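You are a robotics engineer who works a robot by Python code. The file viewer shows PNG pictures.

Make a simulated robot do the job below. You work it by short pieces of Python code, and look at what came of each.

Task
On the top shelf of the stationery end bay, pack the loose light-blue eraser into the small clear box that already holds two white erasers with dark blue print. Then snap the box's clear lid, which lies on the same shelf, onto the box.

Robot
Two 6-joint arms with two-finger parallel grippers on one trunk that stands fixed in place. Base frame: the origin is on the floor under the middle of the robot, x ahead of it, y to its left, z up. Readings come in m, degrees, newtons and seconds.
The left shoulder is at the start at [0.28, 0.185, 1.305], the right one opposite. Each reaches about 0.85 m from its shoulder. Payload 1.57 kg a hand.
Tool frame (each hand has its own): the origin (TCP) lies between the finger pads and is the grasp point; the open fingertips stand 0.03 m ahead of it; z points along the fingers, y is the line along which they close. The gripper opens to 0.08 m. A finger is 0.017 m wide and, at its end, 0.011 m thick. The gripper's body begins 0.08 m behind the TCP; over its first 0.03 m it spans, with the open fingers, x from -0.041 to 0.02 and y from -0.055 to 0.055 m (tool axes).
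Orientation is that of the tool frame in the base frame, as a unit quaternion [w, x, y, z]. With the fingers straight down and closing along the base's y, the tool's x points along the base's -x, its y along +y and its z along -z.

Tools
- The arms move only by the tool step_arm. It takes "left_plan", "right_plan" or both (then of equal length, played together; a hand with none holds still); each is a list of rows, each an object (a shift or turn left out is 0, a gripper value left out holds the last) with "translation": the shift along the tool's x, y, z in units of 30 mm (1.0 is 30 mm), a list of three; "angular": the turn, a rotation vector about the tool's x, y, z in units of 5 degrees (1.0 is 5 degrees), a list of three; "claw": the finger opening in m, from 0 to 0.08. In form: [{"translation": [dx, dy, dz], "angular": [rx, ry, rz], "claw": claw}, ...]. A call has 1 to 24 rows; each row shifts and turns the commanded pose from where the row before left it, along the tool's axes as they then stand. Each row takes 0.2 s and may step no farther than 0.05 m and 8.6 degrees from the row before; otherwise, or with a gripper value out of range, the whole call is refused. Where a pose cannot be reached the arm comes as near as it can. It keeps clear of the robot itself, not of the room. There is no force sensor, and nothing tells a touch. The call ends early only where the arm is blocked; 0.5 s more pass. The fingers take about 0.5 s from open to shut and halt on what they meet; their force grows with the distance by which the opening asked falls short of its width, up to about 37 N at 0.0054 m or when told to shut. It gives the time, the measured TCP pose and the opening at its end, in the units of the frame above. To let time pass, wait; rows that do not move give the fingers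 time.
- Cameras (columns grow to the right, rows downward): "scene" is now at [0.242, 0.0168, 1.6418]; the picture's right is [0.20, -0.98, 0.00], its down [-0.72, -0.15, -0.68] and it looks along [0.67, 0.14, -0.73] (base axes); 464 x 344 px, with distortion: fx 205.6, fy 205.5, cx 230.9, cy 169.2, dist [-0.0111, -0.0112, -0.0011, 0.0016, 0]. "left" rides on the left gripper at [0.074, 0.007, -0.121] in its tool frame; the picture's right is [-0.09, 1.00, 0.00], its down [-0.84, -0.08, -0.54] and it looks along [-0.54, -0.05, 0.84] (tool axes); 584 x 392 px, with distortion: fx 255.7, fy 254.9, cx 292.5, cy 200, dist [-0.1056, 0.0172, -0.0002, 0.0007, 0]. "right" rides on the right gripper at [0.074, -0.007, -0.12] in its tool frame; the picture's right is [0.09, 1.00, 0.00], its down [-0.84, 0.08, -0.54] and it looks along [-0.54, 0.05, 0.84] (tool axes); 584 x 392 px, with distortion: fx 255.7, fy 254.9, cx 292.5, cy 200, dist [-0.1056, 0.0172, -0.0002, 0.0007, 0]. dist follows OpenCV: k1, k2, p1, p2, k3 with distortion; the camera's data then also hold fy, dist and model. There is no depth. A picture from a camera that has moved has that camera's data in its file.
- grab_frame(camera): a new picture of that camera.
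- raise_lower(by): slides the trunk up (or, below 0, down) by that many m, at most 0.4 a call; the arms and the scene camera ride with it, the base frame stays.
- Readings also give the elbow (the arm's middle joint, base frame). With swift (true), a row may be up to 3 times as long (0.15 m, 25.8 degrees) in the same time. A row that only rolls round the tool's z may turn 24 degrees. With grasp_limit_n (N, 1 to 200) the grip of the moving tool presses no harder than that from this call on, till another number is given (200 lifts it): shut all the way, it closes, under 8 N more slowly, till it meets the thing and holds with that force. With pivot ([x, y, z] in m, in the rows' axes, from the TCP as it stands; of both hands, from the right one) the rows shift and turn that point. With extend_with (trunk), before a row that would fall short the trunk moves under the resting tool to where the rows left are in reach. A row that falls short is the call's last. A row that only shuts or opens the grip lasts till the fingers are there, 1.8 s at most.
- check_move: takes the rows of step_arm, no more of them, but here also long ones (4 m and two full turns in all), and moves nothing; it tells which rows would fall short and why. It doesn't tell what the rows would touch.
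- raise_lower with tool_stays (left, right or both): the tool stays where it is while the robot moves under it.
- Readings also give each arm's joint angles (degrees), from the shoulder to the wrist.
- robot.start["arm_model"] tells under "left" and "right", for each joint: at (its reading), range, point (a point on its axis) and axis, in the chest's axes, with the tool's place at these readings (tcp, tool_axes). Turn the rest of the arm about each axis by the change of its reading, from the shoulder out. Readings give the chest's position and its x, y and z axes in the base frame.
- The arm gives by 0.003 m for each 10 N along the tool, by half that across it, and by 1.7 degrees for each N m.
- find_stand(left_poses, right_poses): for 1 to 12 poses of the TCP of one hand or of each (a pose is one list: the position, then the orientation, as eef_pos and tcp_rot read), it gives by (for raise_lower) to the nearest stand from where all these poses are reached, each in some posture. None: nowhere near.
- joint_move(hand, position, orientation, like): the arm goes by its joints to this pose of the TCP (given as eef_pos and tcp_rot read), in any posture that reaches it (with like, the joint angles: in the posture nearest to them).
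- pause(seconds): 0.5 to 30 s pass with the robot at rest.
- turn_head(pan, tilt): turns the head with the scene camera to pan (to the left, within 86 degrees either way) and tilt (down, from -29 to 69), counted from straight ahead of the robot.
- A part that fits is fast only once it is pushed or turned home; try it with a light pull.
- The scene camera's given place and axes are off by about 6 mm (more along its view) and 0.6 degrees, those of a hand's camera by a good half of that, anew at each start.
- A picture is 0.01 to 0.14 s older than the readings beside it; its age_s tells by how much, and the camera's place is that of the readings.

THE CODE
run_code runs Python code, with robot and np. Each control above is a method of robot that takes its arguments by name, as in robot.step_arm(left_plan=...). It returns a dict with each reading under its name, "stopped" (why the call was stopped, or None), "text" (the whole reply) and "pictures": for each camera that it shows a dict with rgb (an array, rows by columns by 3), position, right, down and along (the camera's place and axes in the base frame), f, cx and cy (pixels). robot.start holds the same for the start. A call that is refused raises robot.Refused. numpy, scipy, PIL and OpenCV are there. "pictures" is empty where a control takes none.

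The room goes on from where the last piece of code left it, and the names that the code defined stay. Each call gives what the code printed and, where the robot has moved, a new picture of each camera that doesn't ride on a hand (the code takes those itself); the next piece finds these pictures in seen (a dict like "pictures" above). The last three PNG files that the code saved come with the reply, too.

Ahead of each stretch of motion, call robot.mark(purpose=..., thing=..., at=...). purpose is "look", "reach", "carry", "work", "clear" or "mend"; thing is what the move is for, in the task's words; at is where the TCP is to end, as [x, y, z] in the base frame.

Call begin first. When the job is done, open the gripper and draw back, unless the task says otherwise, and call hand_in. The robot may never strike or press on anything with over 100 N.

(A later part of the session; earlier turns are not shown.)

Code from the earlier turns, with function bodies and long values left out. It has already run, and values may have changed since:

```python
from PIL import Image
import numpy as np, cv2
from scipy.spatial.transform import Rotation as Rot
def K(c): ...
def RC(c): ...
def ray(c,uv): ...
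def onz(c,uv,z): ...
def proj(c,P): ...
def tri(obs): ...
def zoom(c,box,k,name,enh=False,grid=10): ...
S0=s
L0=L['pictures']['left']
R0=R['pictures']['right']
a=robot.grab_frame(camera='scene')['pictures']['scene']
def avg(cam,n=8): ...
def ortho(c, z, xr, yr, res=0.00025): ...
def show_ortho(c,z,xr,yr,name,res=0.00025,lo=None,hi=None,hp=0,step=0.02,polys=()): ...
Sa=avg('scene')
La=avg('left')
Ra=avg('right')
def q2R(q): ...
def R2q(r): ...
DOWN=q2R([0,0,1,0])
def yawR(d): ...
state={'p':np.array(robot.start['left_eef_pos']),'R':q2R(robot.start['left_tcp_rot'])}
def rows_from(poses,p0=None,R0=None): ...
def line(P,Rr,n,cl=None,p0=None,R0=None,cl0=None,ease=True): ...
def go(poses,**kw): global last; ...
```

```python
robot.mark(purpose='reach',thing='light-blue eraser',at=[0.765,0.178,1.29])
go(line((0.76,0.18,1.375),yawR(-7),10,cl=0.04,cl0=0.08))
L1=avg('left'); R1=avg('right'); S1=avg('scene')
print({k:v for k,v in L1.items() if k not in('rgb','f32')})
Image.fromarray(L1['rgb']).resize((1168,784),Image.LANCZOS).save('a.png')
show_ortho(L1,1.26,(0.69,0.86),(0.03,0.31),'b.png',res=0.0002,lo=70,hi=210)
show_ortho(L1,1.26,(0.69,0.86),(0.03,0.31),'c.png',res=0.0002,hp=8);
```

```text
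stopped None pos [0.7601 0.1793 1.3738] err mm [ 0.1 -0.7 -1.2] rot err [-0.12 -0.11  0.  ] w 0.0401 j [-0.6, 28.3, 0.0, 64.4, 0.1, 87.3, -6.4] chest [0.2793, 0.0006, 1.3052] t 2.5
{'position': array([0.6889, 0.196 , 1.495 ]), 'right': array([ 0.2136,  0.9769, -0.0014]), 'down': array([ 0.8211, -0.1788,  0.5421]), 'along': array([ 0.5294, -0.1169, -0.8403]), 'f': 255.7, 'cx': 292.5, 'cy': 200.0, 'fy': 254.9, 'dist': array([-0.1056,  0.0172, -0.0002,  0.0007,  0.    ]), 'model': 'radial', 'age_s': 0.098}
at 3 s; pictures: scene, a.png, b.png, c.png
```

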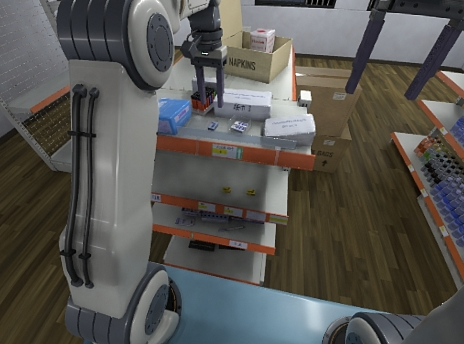

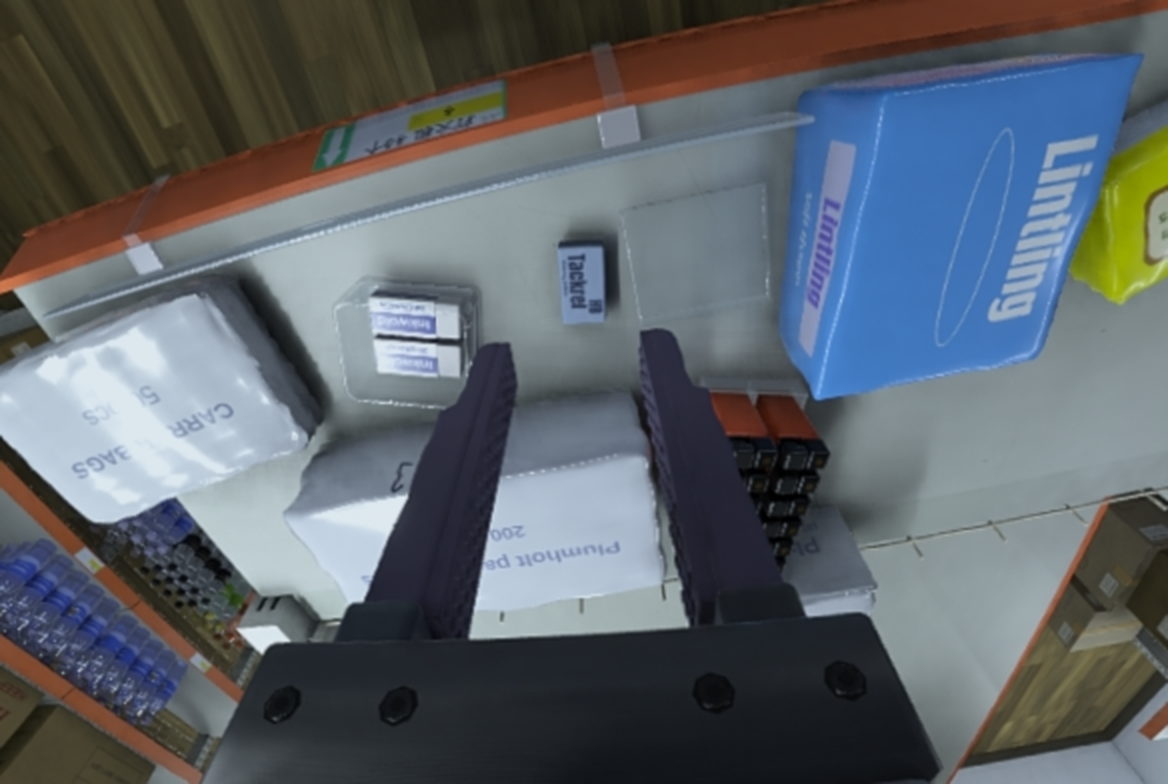

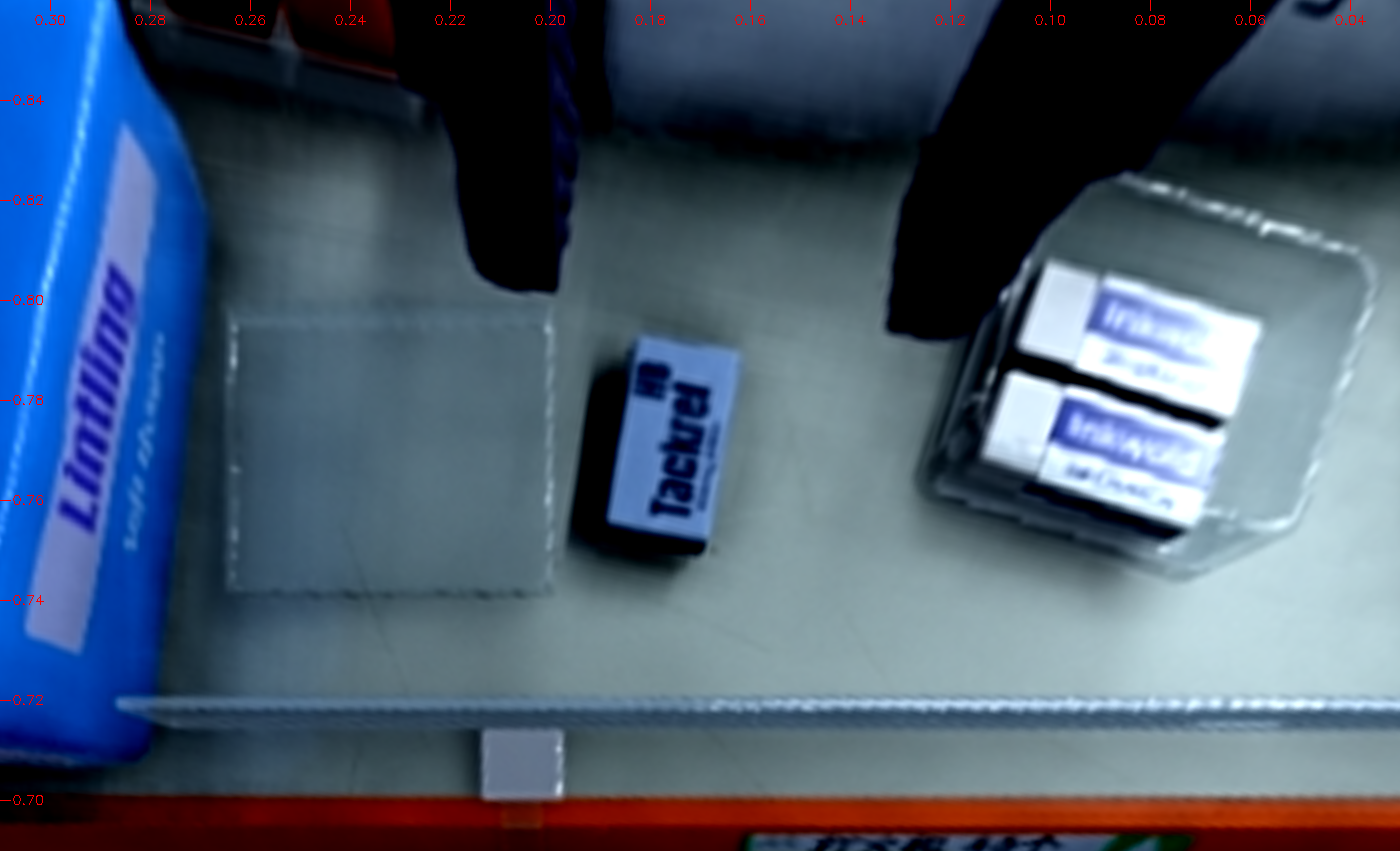

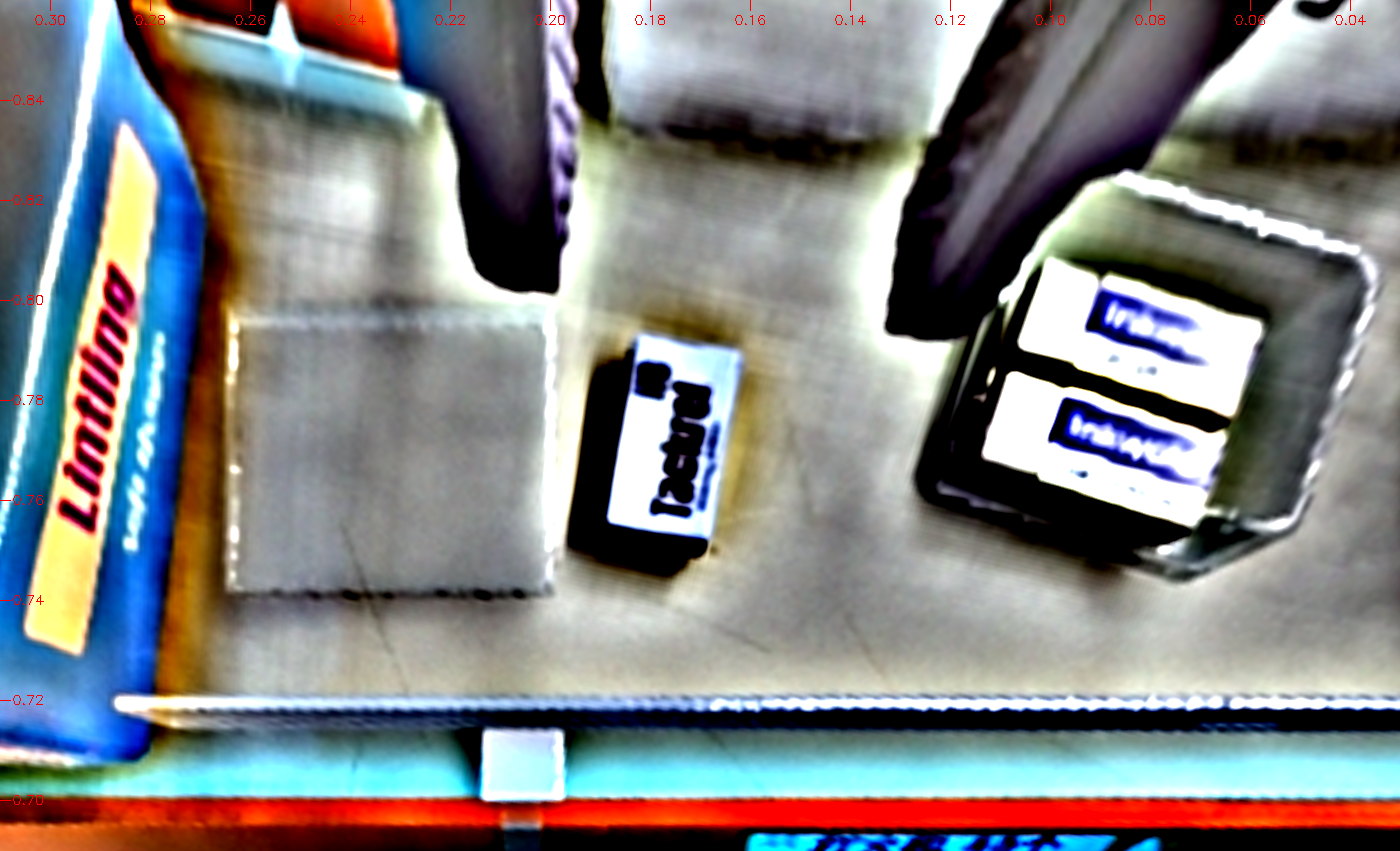

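```python
def tool2base(res,p,h='left'): return np.array(res[h+'_eef_pos'])+q2R(res[h+'_tcp_rot']).apply(p)
res1=last; res0=robot.start
for c,r,w in ((La,res0,0.08),(L1,res1,0.04)):
    print([ (sx,sy,np.round(proj(c,tool2base(r,[sx*0.0085,sy*w/2,0.03]))[0],1)) for sx in (1,-1) for sy in (1,-1)])
zoom(L1,(155,125,275,225),11,'a.png',enh=(3,99));zoom(L1,(270,80,400,190),10,'b.png',enh=(10,99.5));zoom(La,(195,150,385,215),8,'c.png',enh=(1,99));
```

```text
[(1, 1, array([354.8, 152. ])), (1, -1, array([230.4, 162.6])), (-1, 1, array([354. , 175.7])), (-1, -1, array([235.8, 185.2]))]
[(1, 1, array([321.2, 154.1])), (1, -1, array([258.7, 159.5])), (-1, 1, array([322.1, 177.7])), (-1, -1, array([262.8, 182.6]))]
at 3 s; pictures: a.png, b.png, c.png
```

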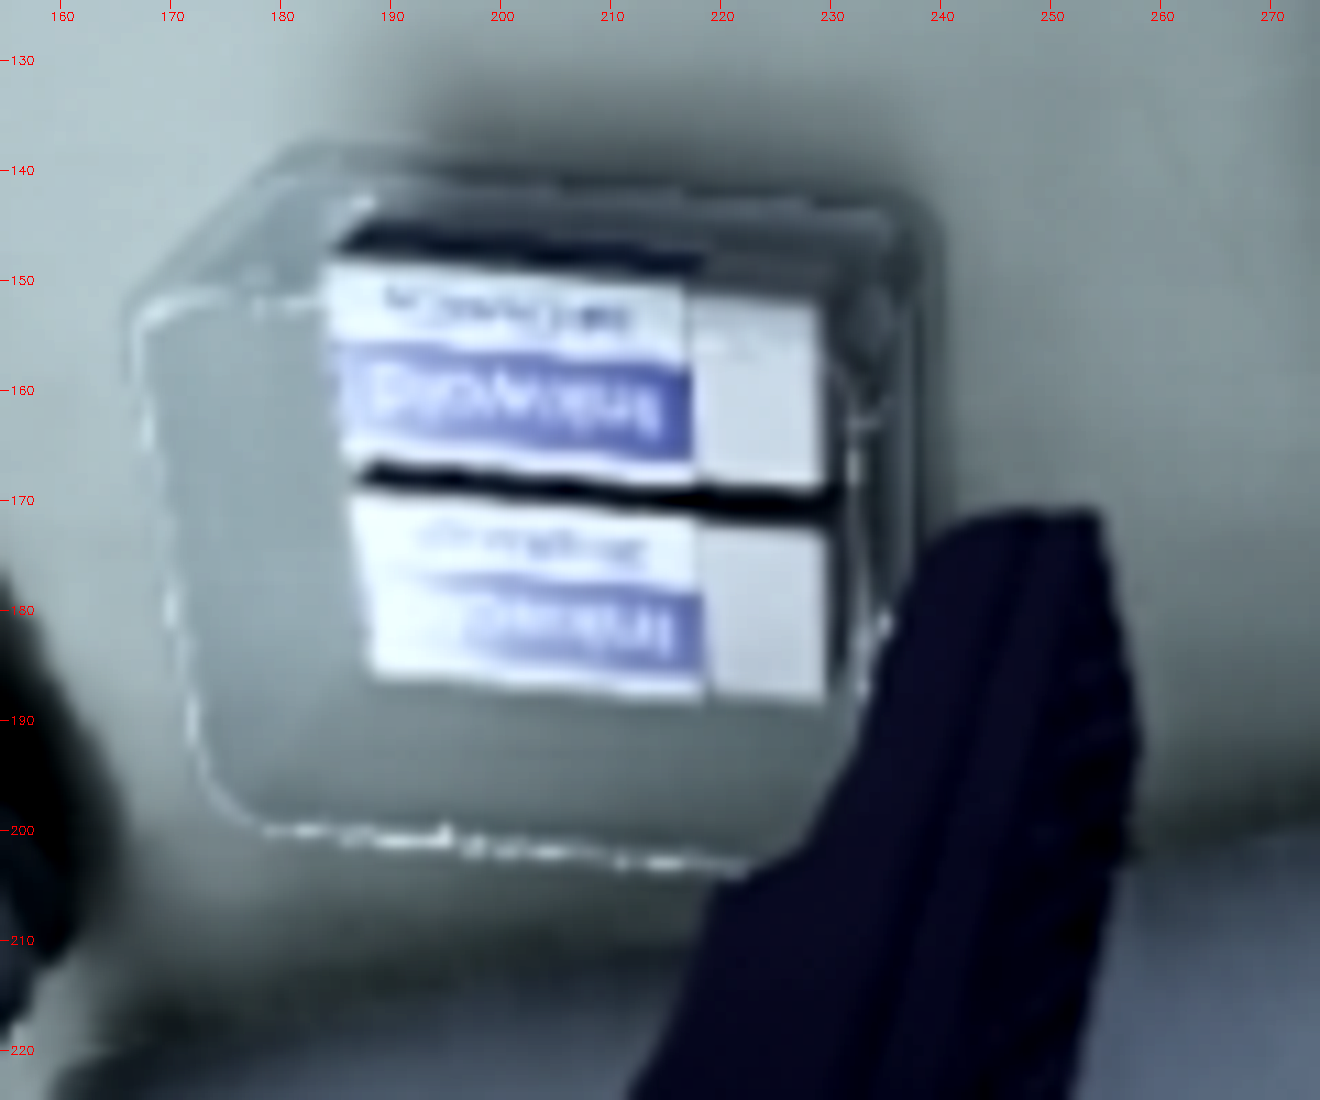

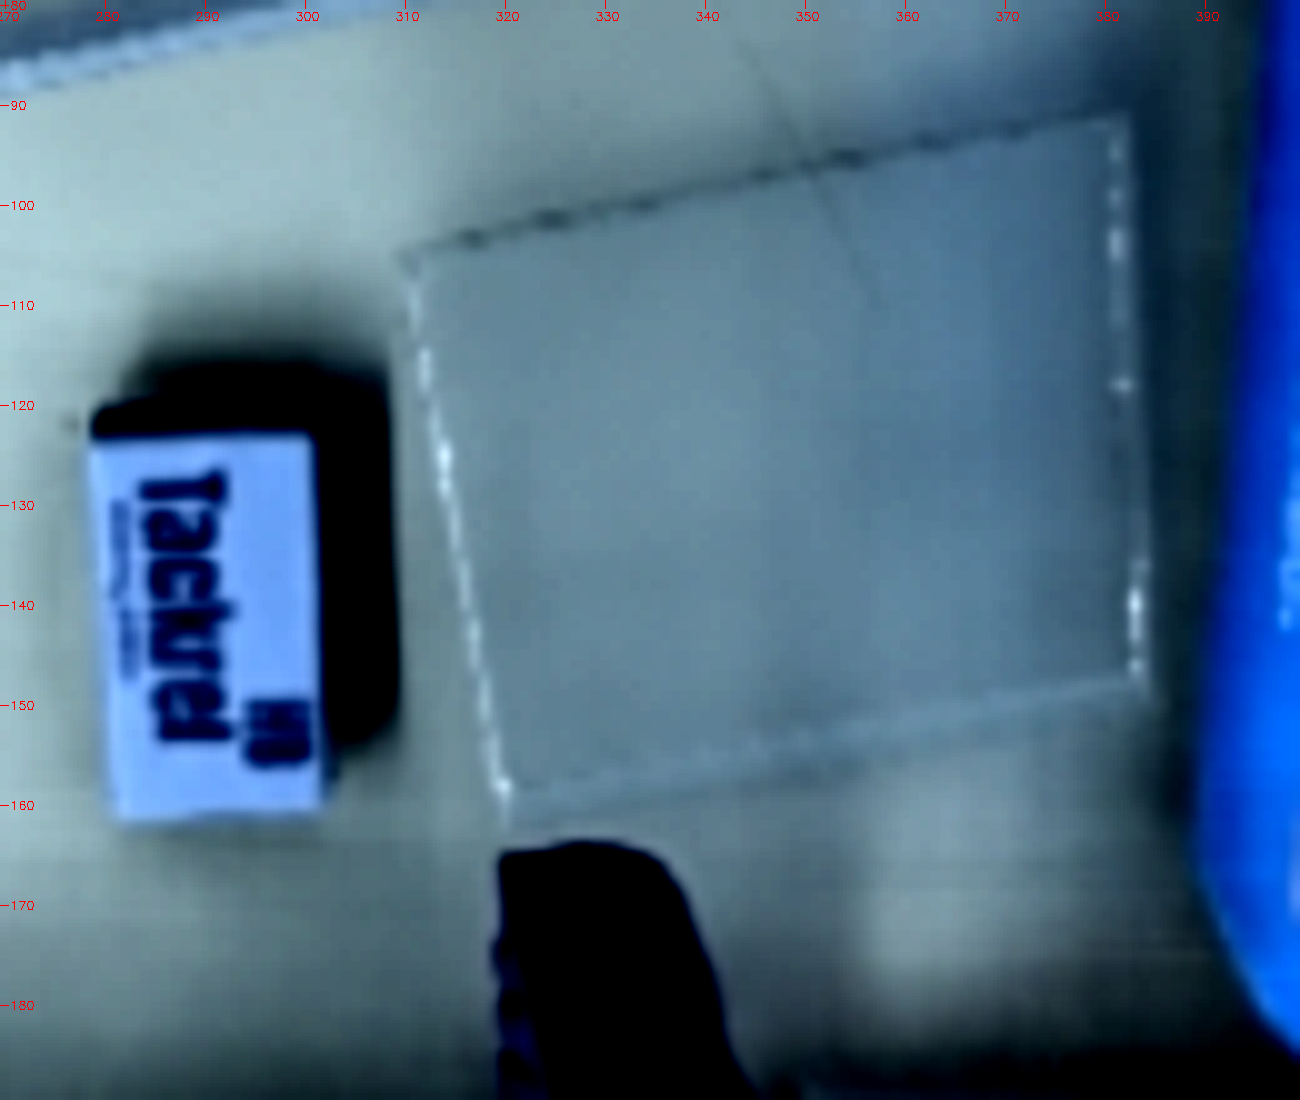

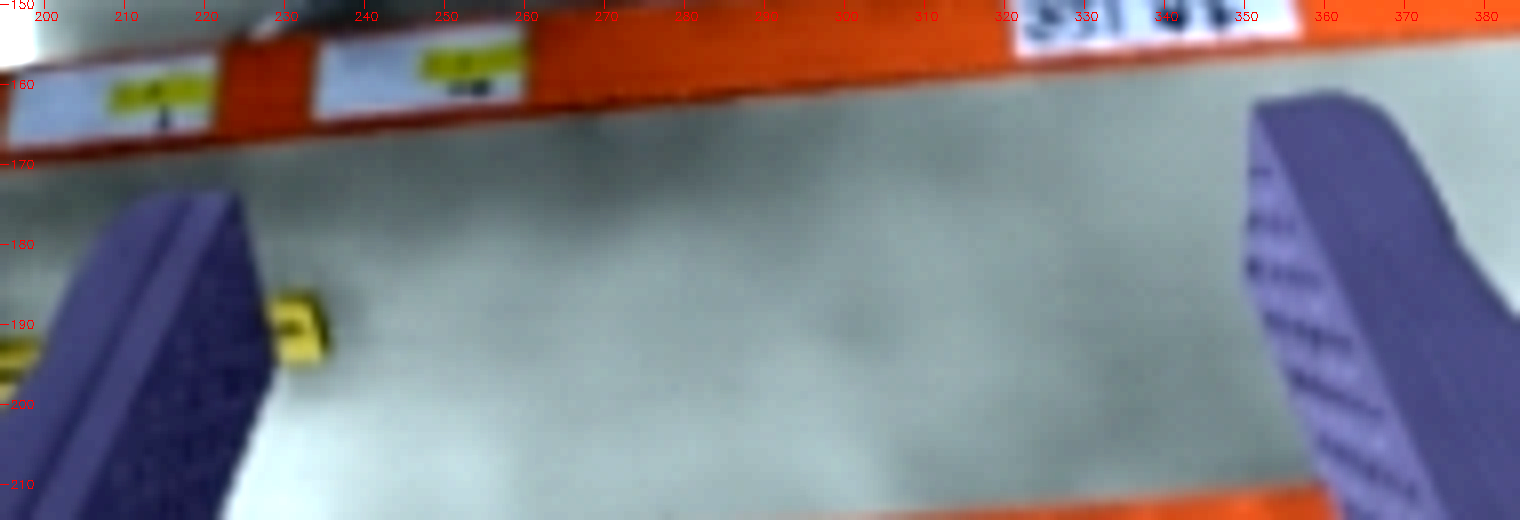

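```python
zoom(L1,(0,15,340,200),4,'a.png',grid=20);zoom(La,(40,220,330,330),5,'b.png',grid=20);zoom(L1,(380,15,584,215),6,'c.png',grid=20);
```

```text
at 3 s; pictures: a.png, b.png, c.png
```

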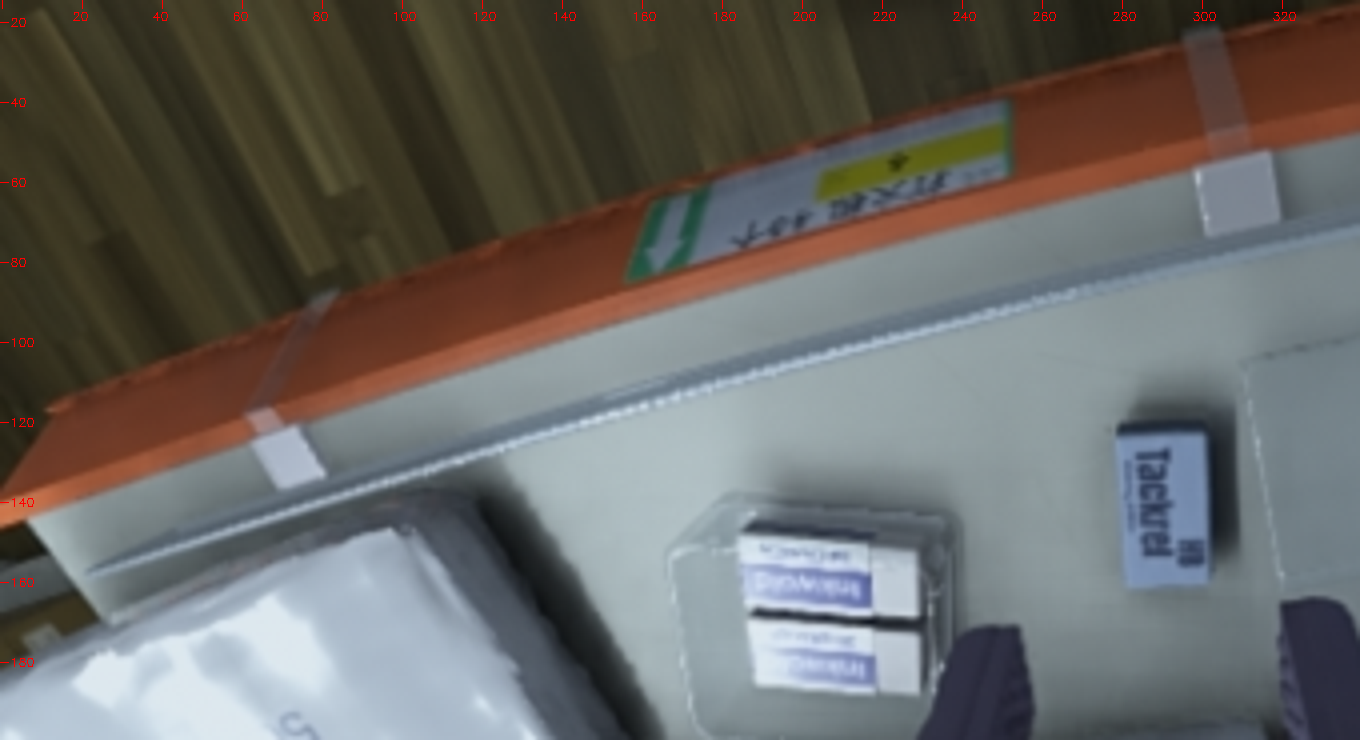

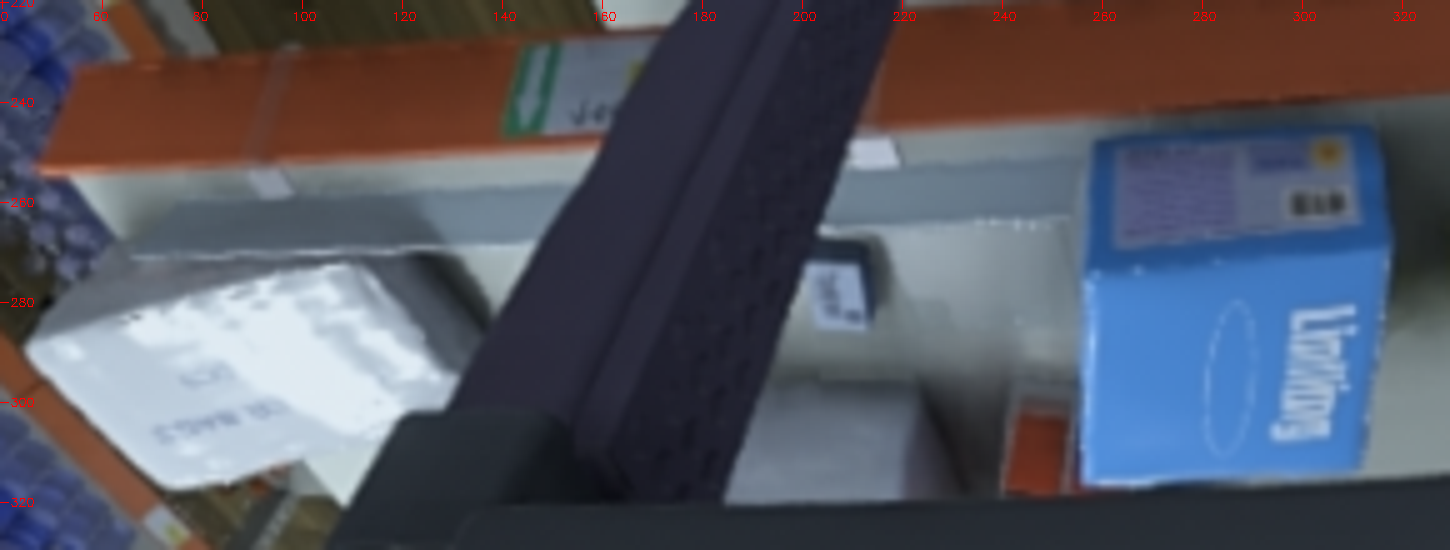

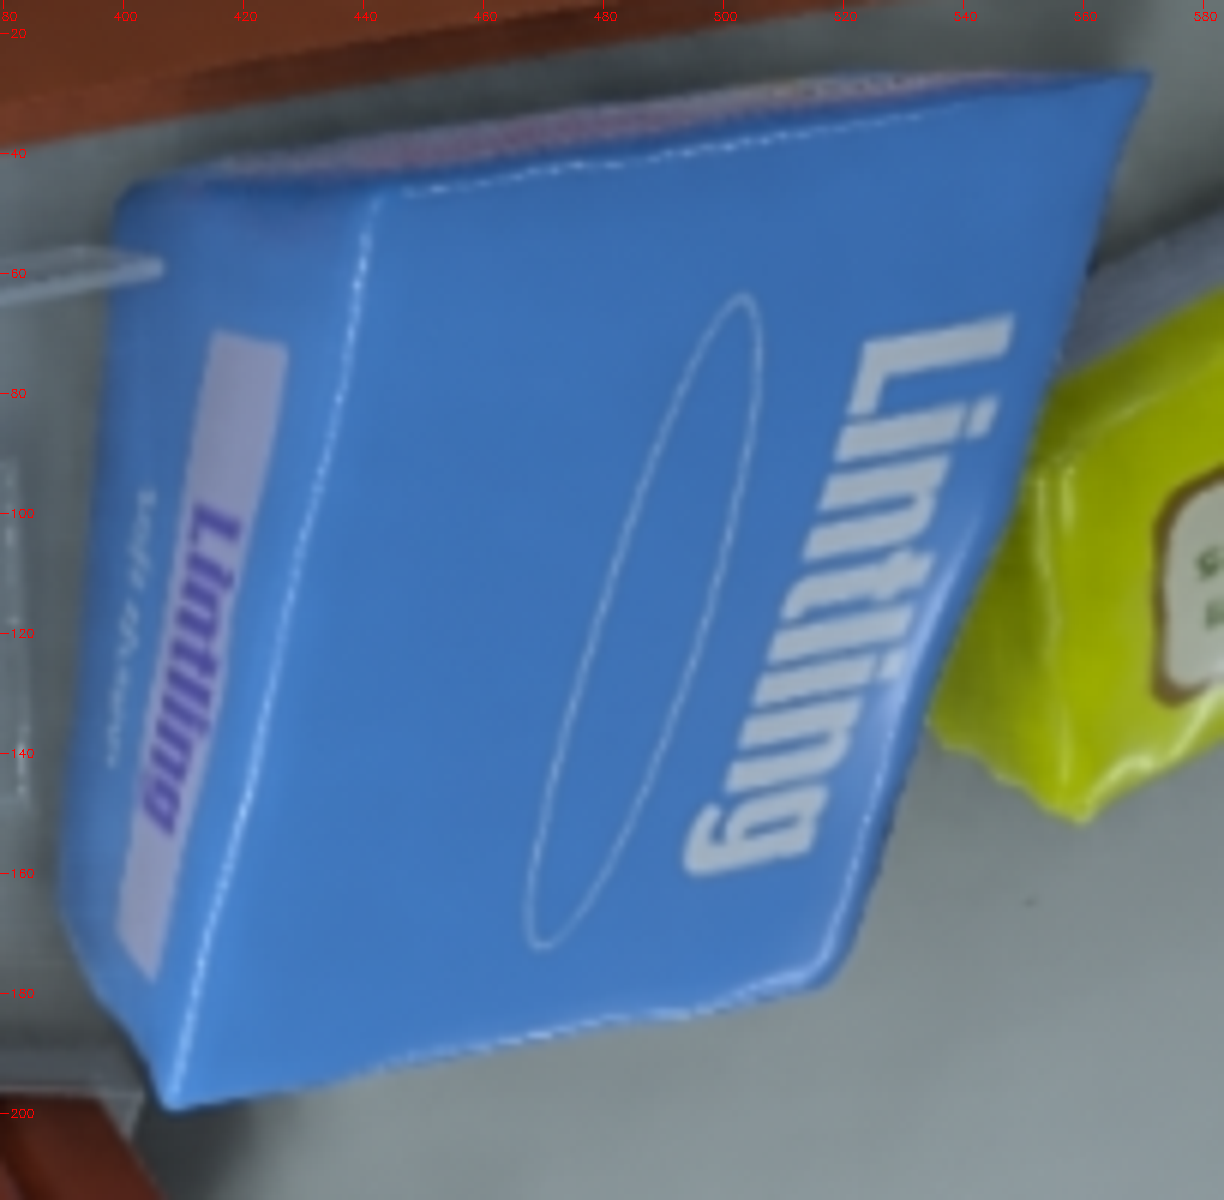

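```python
from scipy.optimize import least_squares
views={'La':(La,'L'),'L1':(L1,'L'),'Ra':(Ra,'R'),'Sa':(Sa,'S')}
obs={
'labTR':{'L1':(155.75,85.25),'La':(139.9,247.1),'Sa':(242,146.8),'Ra':(420.5,169.7)},
'labBR':{'L1':(163.25,64.5),'La':(143.5,228.7)},
'labTL':{'L1':(253,58.5),'Sa':(211.6,143.4),'Ra':(468,175)},
'lab4':{'L1':(224,54.5),'Sa':(220,151.3)},
'c1FL':{'L1':(319.75,69.25),'La':(219.9,252.9)},
'c1NL':{'L1':(317.25,52.25),'La':(217.7,246.9)},
'c2FL':{'L1':(81.5,133.25),'La':(98.3,258.7)},
'c2FR':{'L1':(69.25,137),'La':(91.3,259.1)},
'c2NL':{'L1':(74.25,120.5),'La':(94.9,253.1)},
'c2NR':{'L1':(62.5,124.5),'La':(88.5,253.5)},
'gR':{'L1':(21,158),'La':(65.7,270.9)},
'gL':{'L1':(406.7,59),'La':(253,263),'Sa':(176,126.3)},
'oBR':{'L1':(11,117),'La':(54.7,232.9)},
'eNR':{'L1':(278.4,123.6),'La':(200.5,271.8),'Sa':(213.5,128.1),'Ra':(462,204.2)},
'eNL':{'L1':(300.7,122.8),'La':(211.2,272.2),'Sa':(207.4,127.2),'Ra':(472,207)},
'eFL':{'L1':(302,160.7),'La':(213,285.9),'Sa':(211.6,120.75),'Ra':(462,222.8)},
'eFR':{'L1':(280.8,161.9),'La':(202.7,285.3),'Sa':(217.7,121.3),'Ra':(453,220.5)},
'bL1':{'L1':(548.3,67),'La':(310.5,280.5)},
'bL2':{'L1':(523.5,71),'La':(297.7,281.3)},
'bE1':{'L1':(503.3,63.7),'La':(287.1,279.3)},
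'bE2':{'L1':(469.7,172.3),'La':(284.5,310.7)},
'wNL':{'L1':(229,152),'Ra':(437,210.7)},
'wNR':{'L1':(184,148.4),'Ra':(419.3,202.5)},
'wFL':{'L1':(229.7,188.6),'Ra':(423.8,226.5)},
}
def corr(c,d):
    R=RC(c); R2=Rot.from_rotvec(d[3:6]).as_matrix()@R
    o=dict(c); o['position']=np.array(c['position'])+R.T@d[:3]; o['right'],o['down'],o['along']=R2; return o
tips=[('La',res0,0.08,1,1,(351.2,162.3)),('La',res0,0.08,1,-1,(224.5,173.5)),('La',res0,0.08,-1,1,(349.7,185)),('La',res0,0.08,-1,-1,(229,196)),('L1',res1,0.04,1,1,(319.5,164.7)),('L1',res1,0.04,1,-1,(254.3,171.2))]
def BA(use_tips=True,verbose=True):
    names=list(obs); P0=[tri([(views[v][0],uv) for v,uv in obs[n].items()])[0] for n in names]
    def f(x):
        D={'L':x[:6],'R':x[6:12],'S':x[12:18]}; C={v:corr(c,D[k]) for v,(c,k) in views.items()}
        r=[x[:3]/0.003,x[3:6]/np.radians(.35),x[6:9]/0.003,x[9:12]/np.radians(.35),x[12:15]/0.006,x[15:18]/np.radians(.6),x[18:21]/np.array([0.001,0.0015,0.0015])]
        P=x[21:].reshape(-1,3)
        for n,p in zip(names,P):
            for v,uv in obs[n].items(): r.append((proj(C[v],p)[0]-uv)/(0.4 if views[v][1]=='L' else 0.7))
        if use_tips:
            for v,rs,w,sx,sy,uv in tips: r.append((proj(C[v],tool2base(rs,[sx*(0.0085+x[18]),sy*(w/2+x[19]),0.03+x[20]]))[0]-uv)/0.6)
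        return np.concatenate(r)
    s=least_squares(f,np.r_[np.zeros(21),np.ravel(P0)],x_scale=0.01,loss='soft_l1'); x=s.x
    sd=np.sqrt(np.diag(np.linalg.inv(s.jac.T@s.jac)))
    if verbose:
        print('cost',s.cost,len(s.fun),len(x))
        for k,i in (('L',0),('R',6),('S',12)): print(k,np.round(x[i:i+3]*1000,1),np.round(np.degrees(x[i+3:i+6]),2),'sd',np.round(sd[i:i+3]*1000,1),np.round(np.degrees(sd[i+3:i+6]),2))
        print('tip',np.round(x[18:21]*1000,1))
    return {'L':x[:6],'R':x[6:12],'S':x[12:18]},dict(zip(names,x[21:].reshape(-1,3)))
for ut in (False,True):
    D,PP=BA(ut)
    for n in PP: print(n,np.round(PP[n],4),end='; ')
    print()
```

```text
cost 14.822593878388096 141 93
L [-1.3 -2.2  0.4] [-0.09 -0.29  0.1 ] sd [2.9 3.1 2.6] [0.18 0.22 0.25]
R [ 1.3  1.4 -0.2] [ 0.04 -0.02 -0.1 ] sd [2.8 2.8 2.7] [0.31 0.28 0.32]
S [ 1.6 -5.2  1.4] [-0.37 -0.2  -0.36] sd [4.8 6.1 5.3] [0.55 0.46 0.55]
tip [ 0.  0. -0.]
labTR [0.6913 0.0737 1.2635]; labBR [0.6762 0.0731 1.2331]; labTL [0.6915 0.1619 1.2632]; lab4 [0.6827 0.1351 1.2438]; c1FL [0.7107 0.2131 1.2675]; c1NL [0.6977 0.2131 1.2671]; c2FL [ 0.711  -0.0172  1.2686]; c2FR [ 0.7108 -0.032   1.2692]; c2NL [ 0.6982 -0.018   1.2673]; c2NR [ 0.6983 -0.032   1.2679]; gR [ 0.7125 -0.0692  1.2955]; gL [0.7124 0.2733 1.2935]; oBR [ 0.6753 -0.1279  1.231 ]; eNR [0.7456 0.1706 1.2747]; eNL [0.7486 0.1896 1.2754]; eFL [0.7825 0.1841 1.2779]; eFR [0.7799 0.1648 1.2774]; bL1 [0.7283 0.3605 1.3208]; bL2 [0.728  0.3417 1.322 ]; bE1 [0.7213 0.3262 1.3221]; bE2 [0.7987 0.3134 1.3224]; wNL [0.7593 0.1221 1.2801]; wNR [0.7468 0.0831 1.2797]; wFL [0.7951 0.1103 1.2809]; 
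cost 24.294693505048816 153 93
L [ 1.1 -7.   0.4] [ 0.13 -0.63 -0.15] sd [0.7 0.9 2.4] [0.16 0.2  0.23]
R [ 3.2 -0.2 -0.6] [-0.11 -0.16 -0.05] sd [3.5 2.2 2.7] [0.29 0.32 0.3 ]
S [-0.7 -3.2  1.3] [-0.26  0.04 -0.46] sd [4.4 5.1 5.3] [0.47 0.41 0.59]
tip [-0.2  0.6 -0.3]
labTR [0.689  0.0782 1.26  ]; labBR [0.674  0.0777 1.2293]; labTL [0.6892 0.1665 1.2602]; lab4 [0.6806 0.1398 1.2407]; c1FL [0.7085 0.2177 1.265 ]; c1NL [0.6955 0.2177 1.2645]; c2FL [ 0.7087 -0.0129  1.2644]; c2FR [ 0.7085 -0.0277  1.2649]; c2NL [ 0.6959 -0.0137  1.2631]; c2NR [ 0.6959 -0.0278  1.2636]; gR [ 0.7101 -0.0651  1.2911]; gL [0.7101 0.2778 1.2913]; oBR [ 0.6731 -0.1236  1.2258]; eNR [0.7434 0.1751 1.272 ]; eNL [0.7464 0.1941 1.2727]; eFL [0.7804 0.1886 1.2753]; eFR [0.7777 0.1693 1.2748]; bL1 [0.7259 0.3648 1.3194]; bL2 [0.7255 0.346  1.3204]; bE1 [0.7188 0.3305 1.3204]; bE2 [0.7963 0.3177 1.321 ]; wNL [0.7571 0.1264 1.2771]; wNR [0.7446 0.0874 1.2763]; wFL [0.793  0.1146 1.2779];
at 3 s; pictures: none, as the robot has not moved
```

```python
go(line((0.762,0.1815,1.325),yawR(-9),4,cl=0.03,cl0=0.04)); res2=last
L2=avg('left'); S2=avg('scene')
Image.fromarray(L2['rgb']).resize((1168,784),Image.LANCZOS).save('a.png')
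zoom(L2,(130,125,280,255),9,'b.png',enh=(3,99));zoom(L2,(255,80,425,220),8,'c.png',enh=(10,99.5));
```

```text
stopped None pos [0.7635 0.1818 1.3251] err mm [1.5 0.3 0.1] rot err [-0.11  0.01 -0.06] w 0.0294 j [-0.6, 28.9, 0.0, 73.0, 0.1, 78.2, -8.4] chest [0.2794, 0.0005, 1.3052] t 3.8
at 4 s; pictures: scene, a.png, b.png, c.png
```

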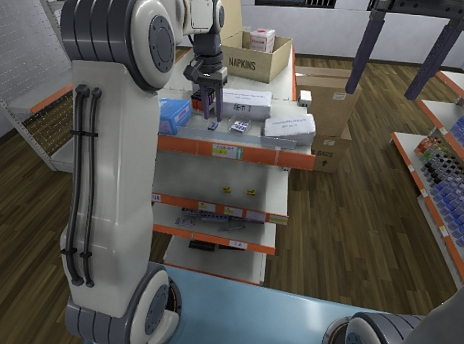

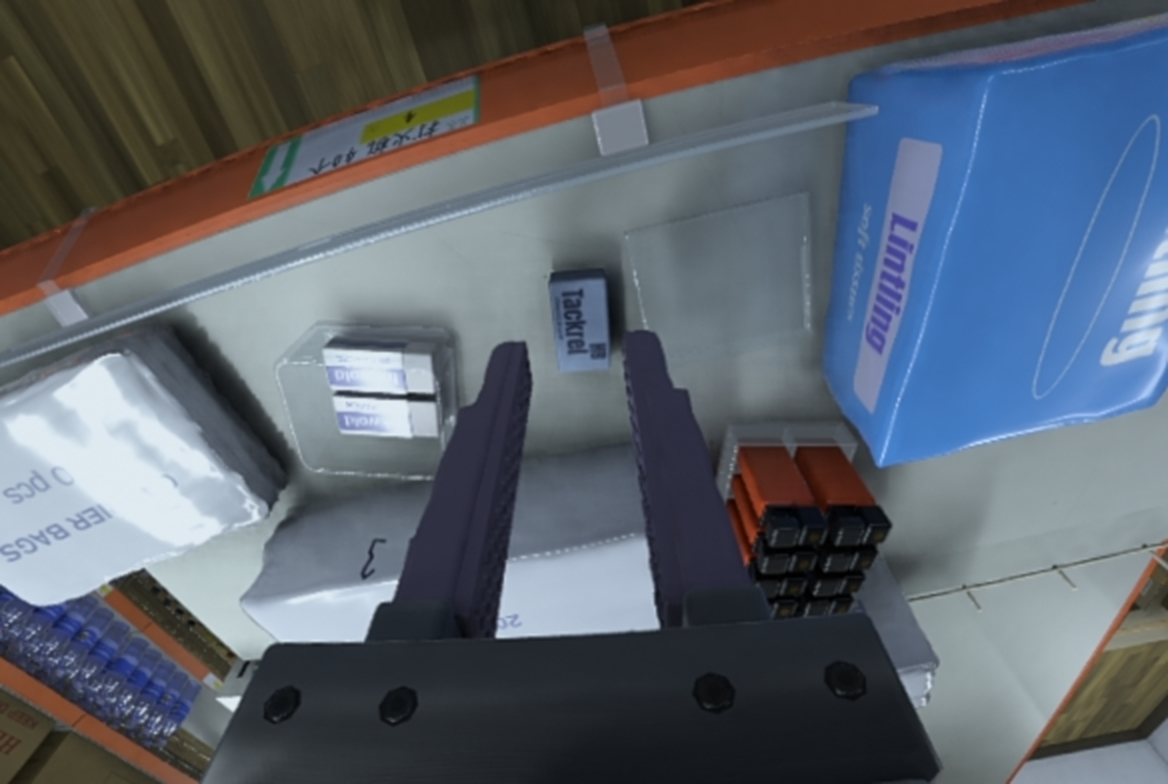

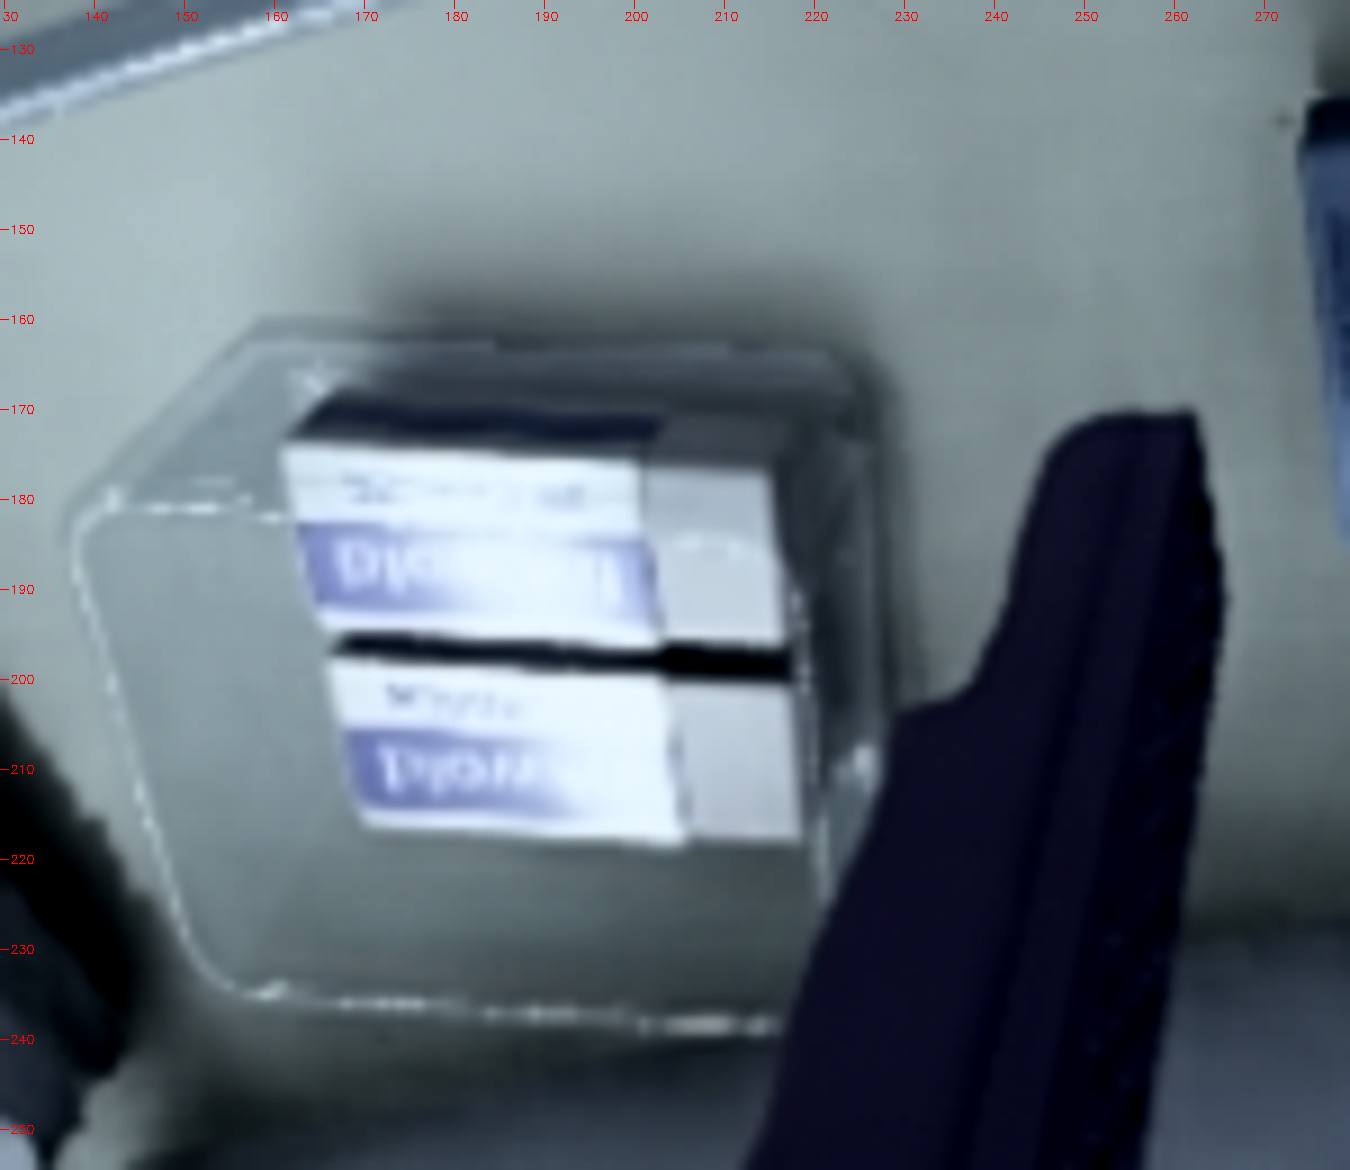

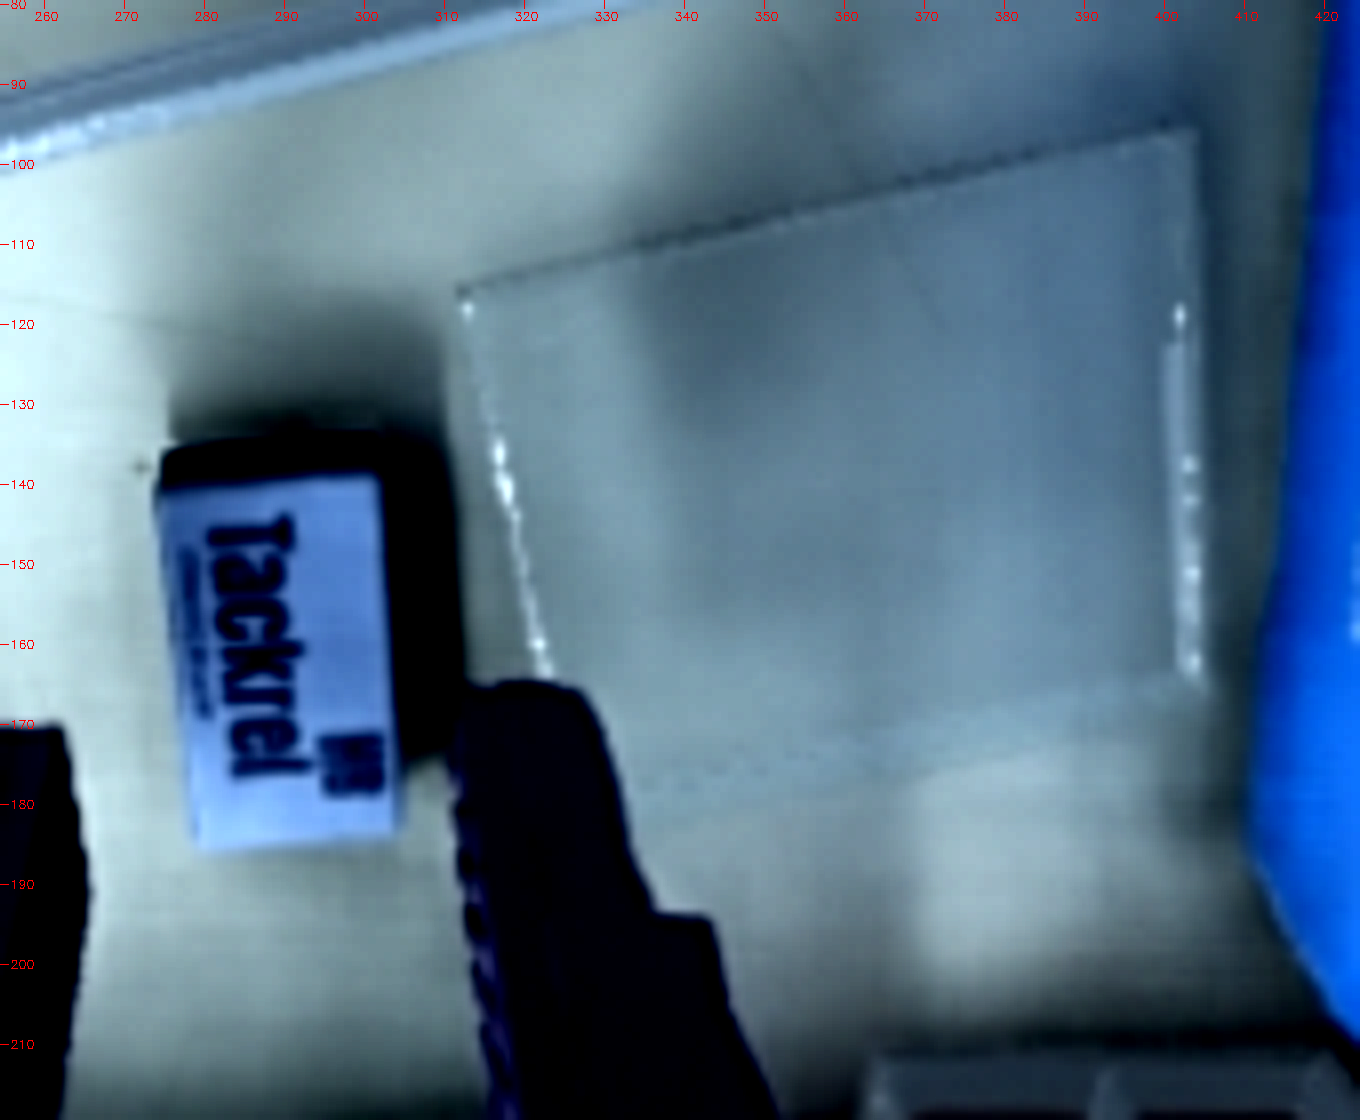

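```python
views['L2']=(L2,'L')
for n,uv in {'eNR':(274.25,141.1),'eNL':(301.75,138.75),'eFL':(304.25,183.6),'eFR':(279,186.4),'wNL':(214.8,176.7),'wNR':(160.7,173.7),'wFL':(218.6,218.2),'labTR':(123.5,99),'labTL':(239.5,60),'lab4':(205,57.5),'c1FL':(323.5,71.5),'c1NL':(319.5,49),'c2FL':(44,158),'gL':(438.5,54.5),'bE1':(577,57),'bE2':(520.5,198)}.items(): obs[n]['L2']=uv
obs['wFR']={'L1':(188.3,186.1),'L2':(169.7,216.2)}
obs['speck']={'L1':(276.5,122),'L2':(272.1,137.9)}
obs['lidNR']={'L1':(309.5,104.8),'L2':(311.7,115.8)}
obs['lidNL']={'L1':(382.2,90.7),'L2':(404,95.3)}
obs['lidFL']={'L1':(384.5,149.5),'L2':(405.6,166.4)}
# automatic matches (floor and shelf) between left views
def gray(c): return cv2.cvtColor(c['rgb'],cv2.COLOR_RGB2GRAY)
def warp_to(cA,cB,z):
    # image B seen from A, via plane z
    h,w=cA['rgb'].shape[:2]; U,V=np.meshgrid(np.arange(w),np.arange(h))
    p=cv2.undistortPoints(np.stack([U,V],-1).reshape(-1,1,2).astype(float),K(cA),np.array(cA['dist'],float))[:,0]
    d=np.c_[p,np.ones(len(p))]@RC(cA); o=np.array(cA['position']); P=o+d*((z-o[2])/np.minimum(d[:,2],-1e-3))[:,None]
    uv=proj(cB,P).reshape(h,w,2).astype(np.float32)
    return cv2.remap(gray(cB),uv[...,0],uv[...,1],cv2.INTER_CUBIC),uv
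def automatch(vA,vB,z,mask,tag,nmax=25,thr=0.9,sr=5,hw=9,q=0.02):
    cA=corr(views[vA][0],D[views[vA][1]]); cB=corr(views[vB][0],D[views[vB][1]])
    W,uv=warp_to(cA,cB,z); G=gray(cA); n=0
    pts=cv2.goodFeaturesToTrack(cv2.GaussianBlur(G,(0,0),1),200,q,14,mask=mask,blockSize=9)
    for (x,y) in pts[:,0].astype(int):
        if x<hw+sr or y<hw+sr or x>=584-hw-sr or y>=392-hw-sr: continue
        t=G[y-hw:y+hw+1,x-hw:x+hw+1]; r=cv2.matchTemplate(W[y-hw-sr:y+hw+sr+1,x-hw-sr:x+hw+sr+1],t,cv2.TM_CCOEFF_NORMED)
        j,i=np.unravel_index(r.argmax(),r.shape)
        if r.max()<thr or i in(0,2*sr) or j in(0,2*sr): continue
        g=np.array([(r[j,i+1]-r[j,i-1])/2,(r[j+1,i]-r[j-1,i])/2]); hxy=(r[j+1,i+1]-r[j+1,i-1]-r[j-1,i+1]+r[j-1,i-1])/4
        H=np.array([[r[j,i+1]+r[j,i-1]-2*r[j,i],hxy],[hxy,r[j+1,i]+r[j-1,i]-2*r[j,i]]])
        if np.linalg.eigvalsh(H).max()>-0.012: continue
        dx,dy=-np.linalg.solve(H,g)
        m=np.array([cv2.getRectSubPix(uv[...,k].copy(),(1,1),(float(x+i-sr+dx),float(y+j-sr+dy)))[0,0] for k in (0,1)])
        if not(5<m[0]<579 and 5<m[1]<387): continue
        obs.setdefault(f'{tag}_{x}_{y}',{vA:(float(x),float(y))})[vB]=tuple(m.astype(float)); n+=1
        if n>=nmax: break
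    print(tag,vA,vB,n)
mk=np.zeros((392,584),np.uint8); cv2.fillPoly(mk,[np.array([[0,0],[330,0],[150,50],[0,105]])],255)
automatch('L1','L2',0,mk,'fl',thr=0.85,q=0.003); automatch('L1','La',0,mk,'fl',thr=0.85,sr=7,q=0.003)
D,PP=BA(True)
for n in PP: print(n,np.round(PP[n],4),end='; ')
```

```text
fl L1 L2 18
fl L1 La 16
cost 122.93023058225255 311 165
L [ 2.2 -5.4  1.4] [-0.39 -0.33  0.21] sd [0.4 0.9 2.6] [0.1  0.09 0.11]
R [ 1.4 -0.8 -0.8] [-0.21 -0.11  0.  ] sd [2.8 2.4 2.8] [0.32 0.28 0.3 ]
S [ 0.  -1.8 -0.4] [-0.15  0.02 -0.39] sd [4.4 4.7 5.1] [0.43 0.41 0.57]
tip [-0.4  0.4 -0.7]
labTR [0.6888 0.0765 1.258 ]; labBR [0.6737 0.0762 1.2285]; labTL [0.6883 0.1659 1.2572]; lab4 [0.6797 0.1387 1.238 ]; c1FL [0.7078 0.2173 1.2632]; c1NL [0.6943 0.2174 1.2635]; c2FL [ 0.7085 -0.0138  1.2643]; c2FR [ 0.709  -0.0294  1.2646]; c2NL [ 0.6963 -0.0154  1.2628]; c2NR [ 0.6964 -0.0297  1.2633]; gR [ 0.7109 -0.0667  1.2912]; gL [0.7092 0.2779 1.29  ]; oBR [ 0.6732 -0.1262  1.2263]; eNR [0.7436 0.1746 1.2691]; eNL [0.7461 0.1939 1.2703]; eFL [0.7802 0.1881 1.2725]; eFR [0.7782 0.1688 1.2718]; bL1 [0.7259 0.3652 1.3173]; bL2 [0.7256 0.3462 1.3187]; bE1 [0.7179 0.3304 1.3198]; bE2 [0.795  0.3184 1.3198]; wNL [0.7573 0.1254 1.2743]; wNR [0.7446 0.086  1.274 ]; wFL [0.7935 0.1135 1.2748]; wFR [0.7844 0.0706 1.2701]; speck [0.7483 0.1701 1.2441]; lidNR [0.7406 0.2044 1.2367]; lidNL [0.7322 0.2646 1.2716]; lidFL [0.7928 0.2698 1.2559]; fl_84_61 [ 0.476  -0.9329  0.0056]; fl_26_72 [ 0.4241 -1.3203  0.0112]; fl_158_26 [ 4.375e-01 -4.479e-01 -2.000e-04]; fl_176_33 [ 4.927e-01 -3.684e-01 -2.000e-04]; fl_18_98 [ 0.5298 -1.4424  0.0451]; fl_23_39 [ 0.2773 -1.2343 -0.0053]; fl_16_53 [ 0.3234 -1.3237 -0.002 ]; fl_194_33 [ 0.5169 -0.2782 -0.0042]; fl_37_62 [ 0.3984 -1.2116  0.0139]; fl_65_25 [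 0.282  -0.9595 -0.0211]; fl_21_25 [ 0.1501 -1.3991 -0.2204]; fl_47_74 [ 0.472  -1.2167 -0.0101]; fl_126_26 [ 0.3915 -0.6308 -0.0265]; fl_34_85 [ 0.4922 -1.3605 -0.0286]; fl_185_21 [ 0.4538 -0.3011  0.0031]; fl_134_49 [ 0.5047 -0.6408 -0.0294]; fl_70_54 [ 0.4098 -1.1133 -0.1318]; fl_40_47 [ 0.3396 -1.1623 -0.0065]; fl_224_29 [ 0.5381 -0.1235 -0.0078];
at 4 s; pictures: none, as the robot has not moved
```

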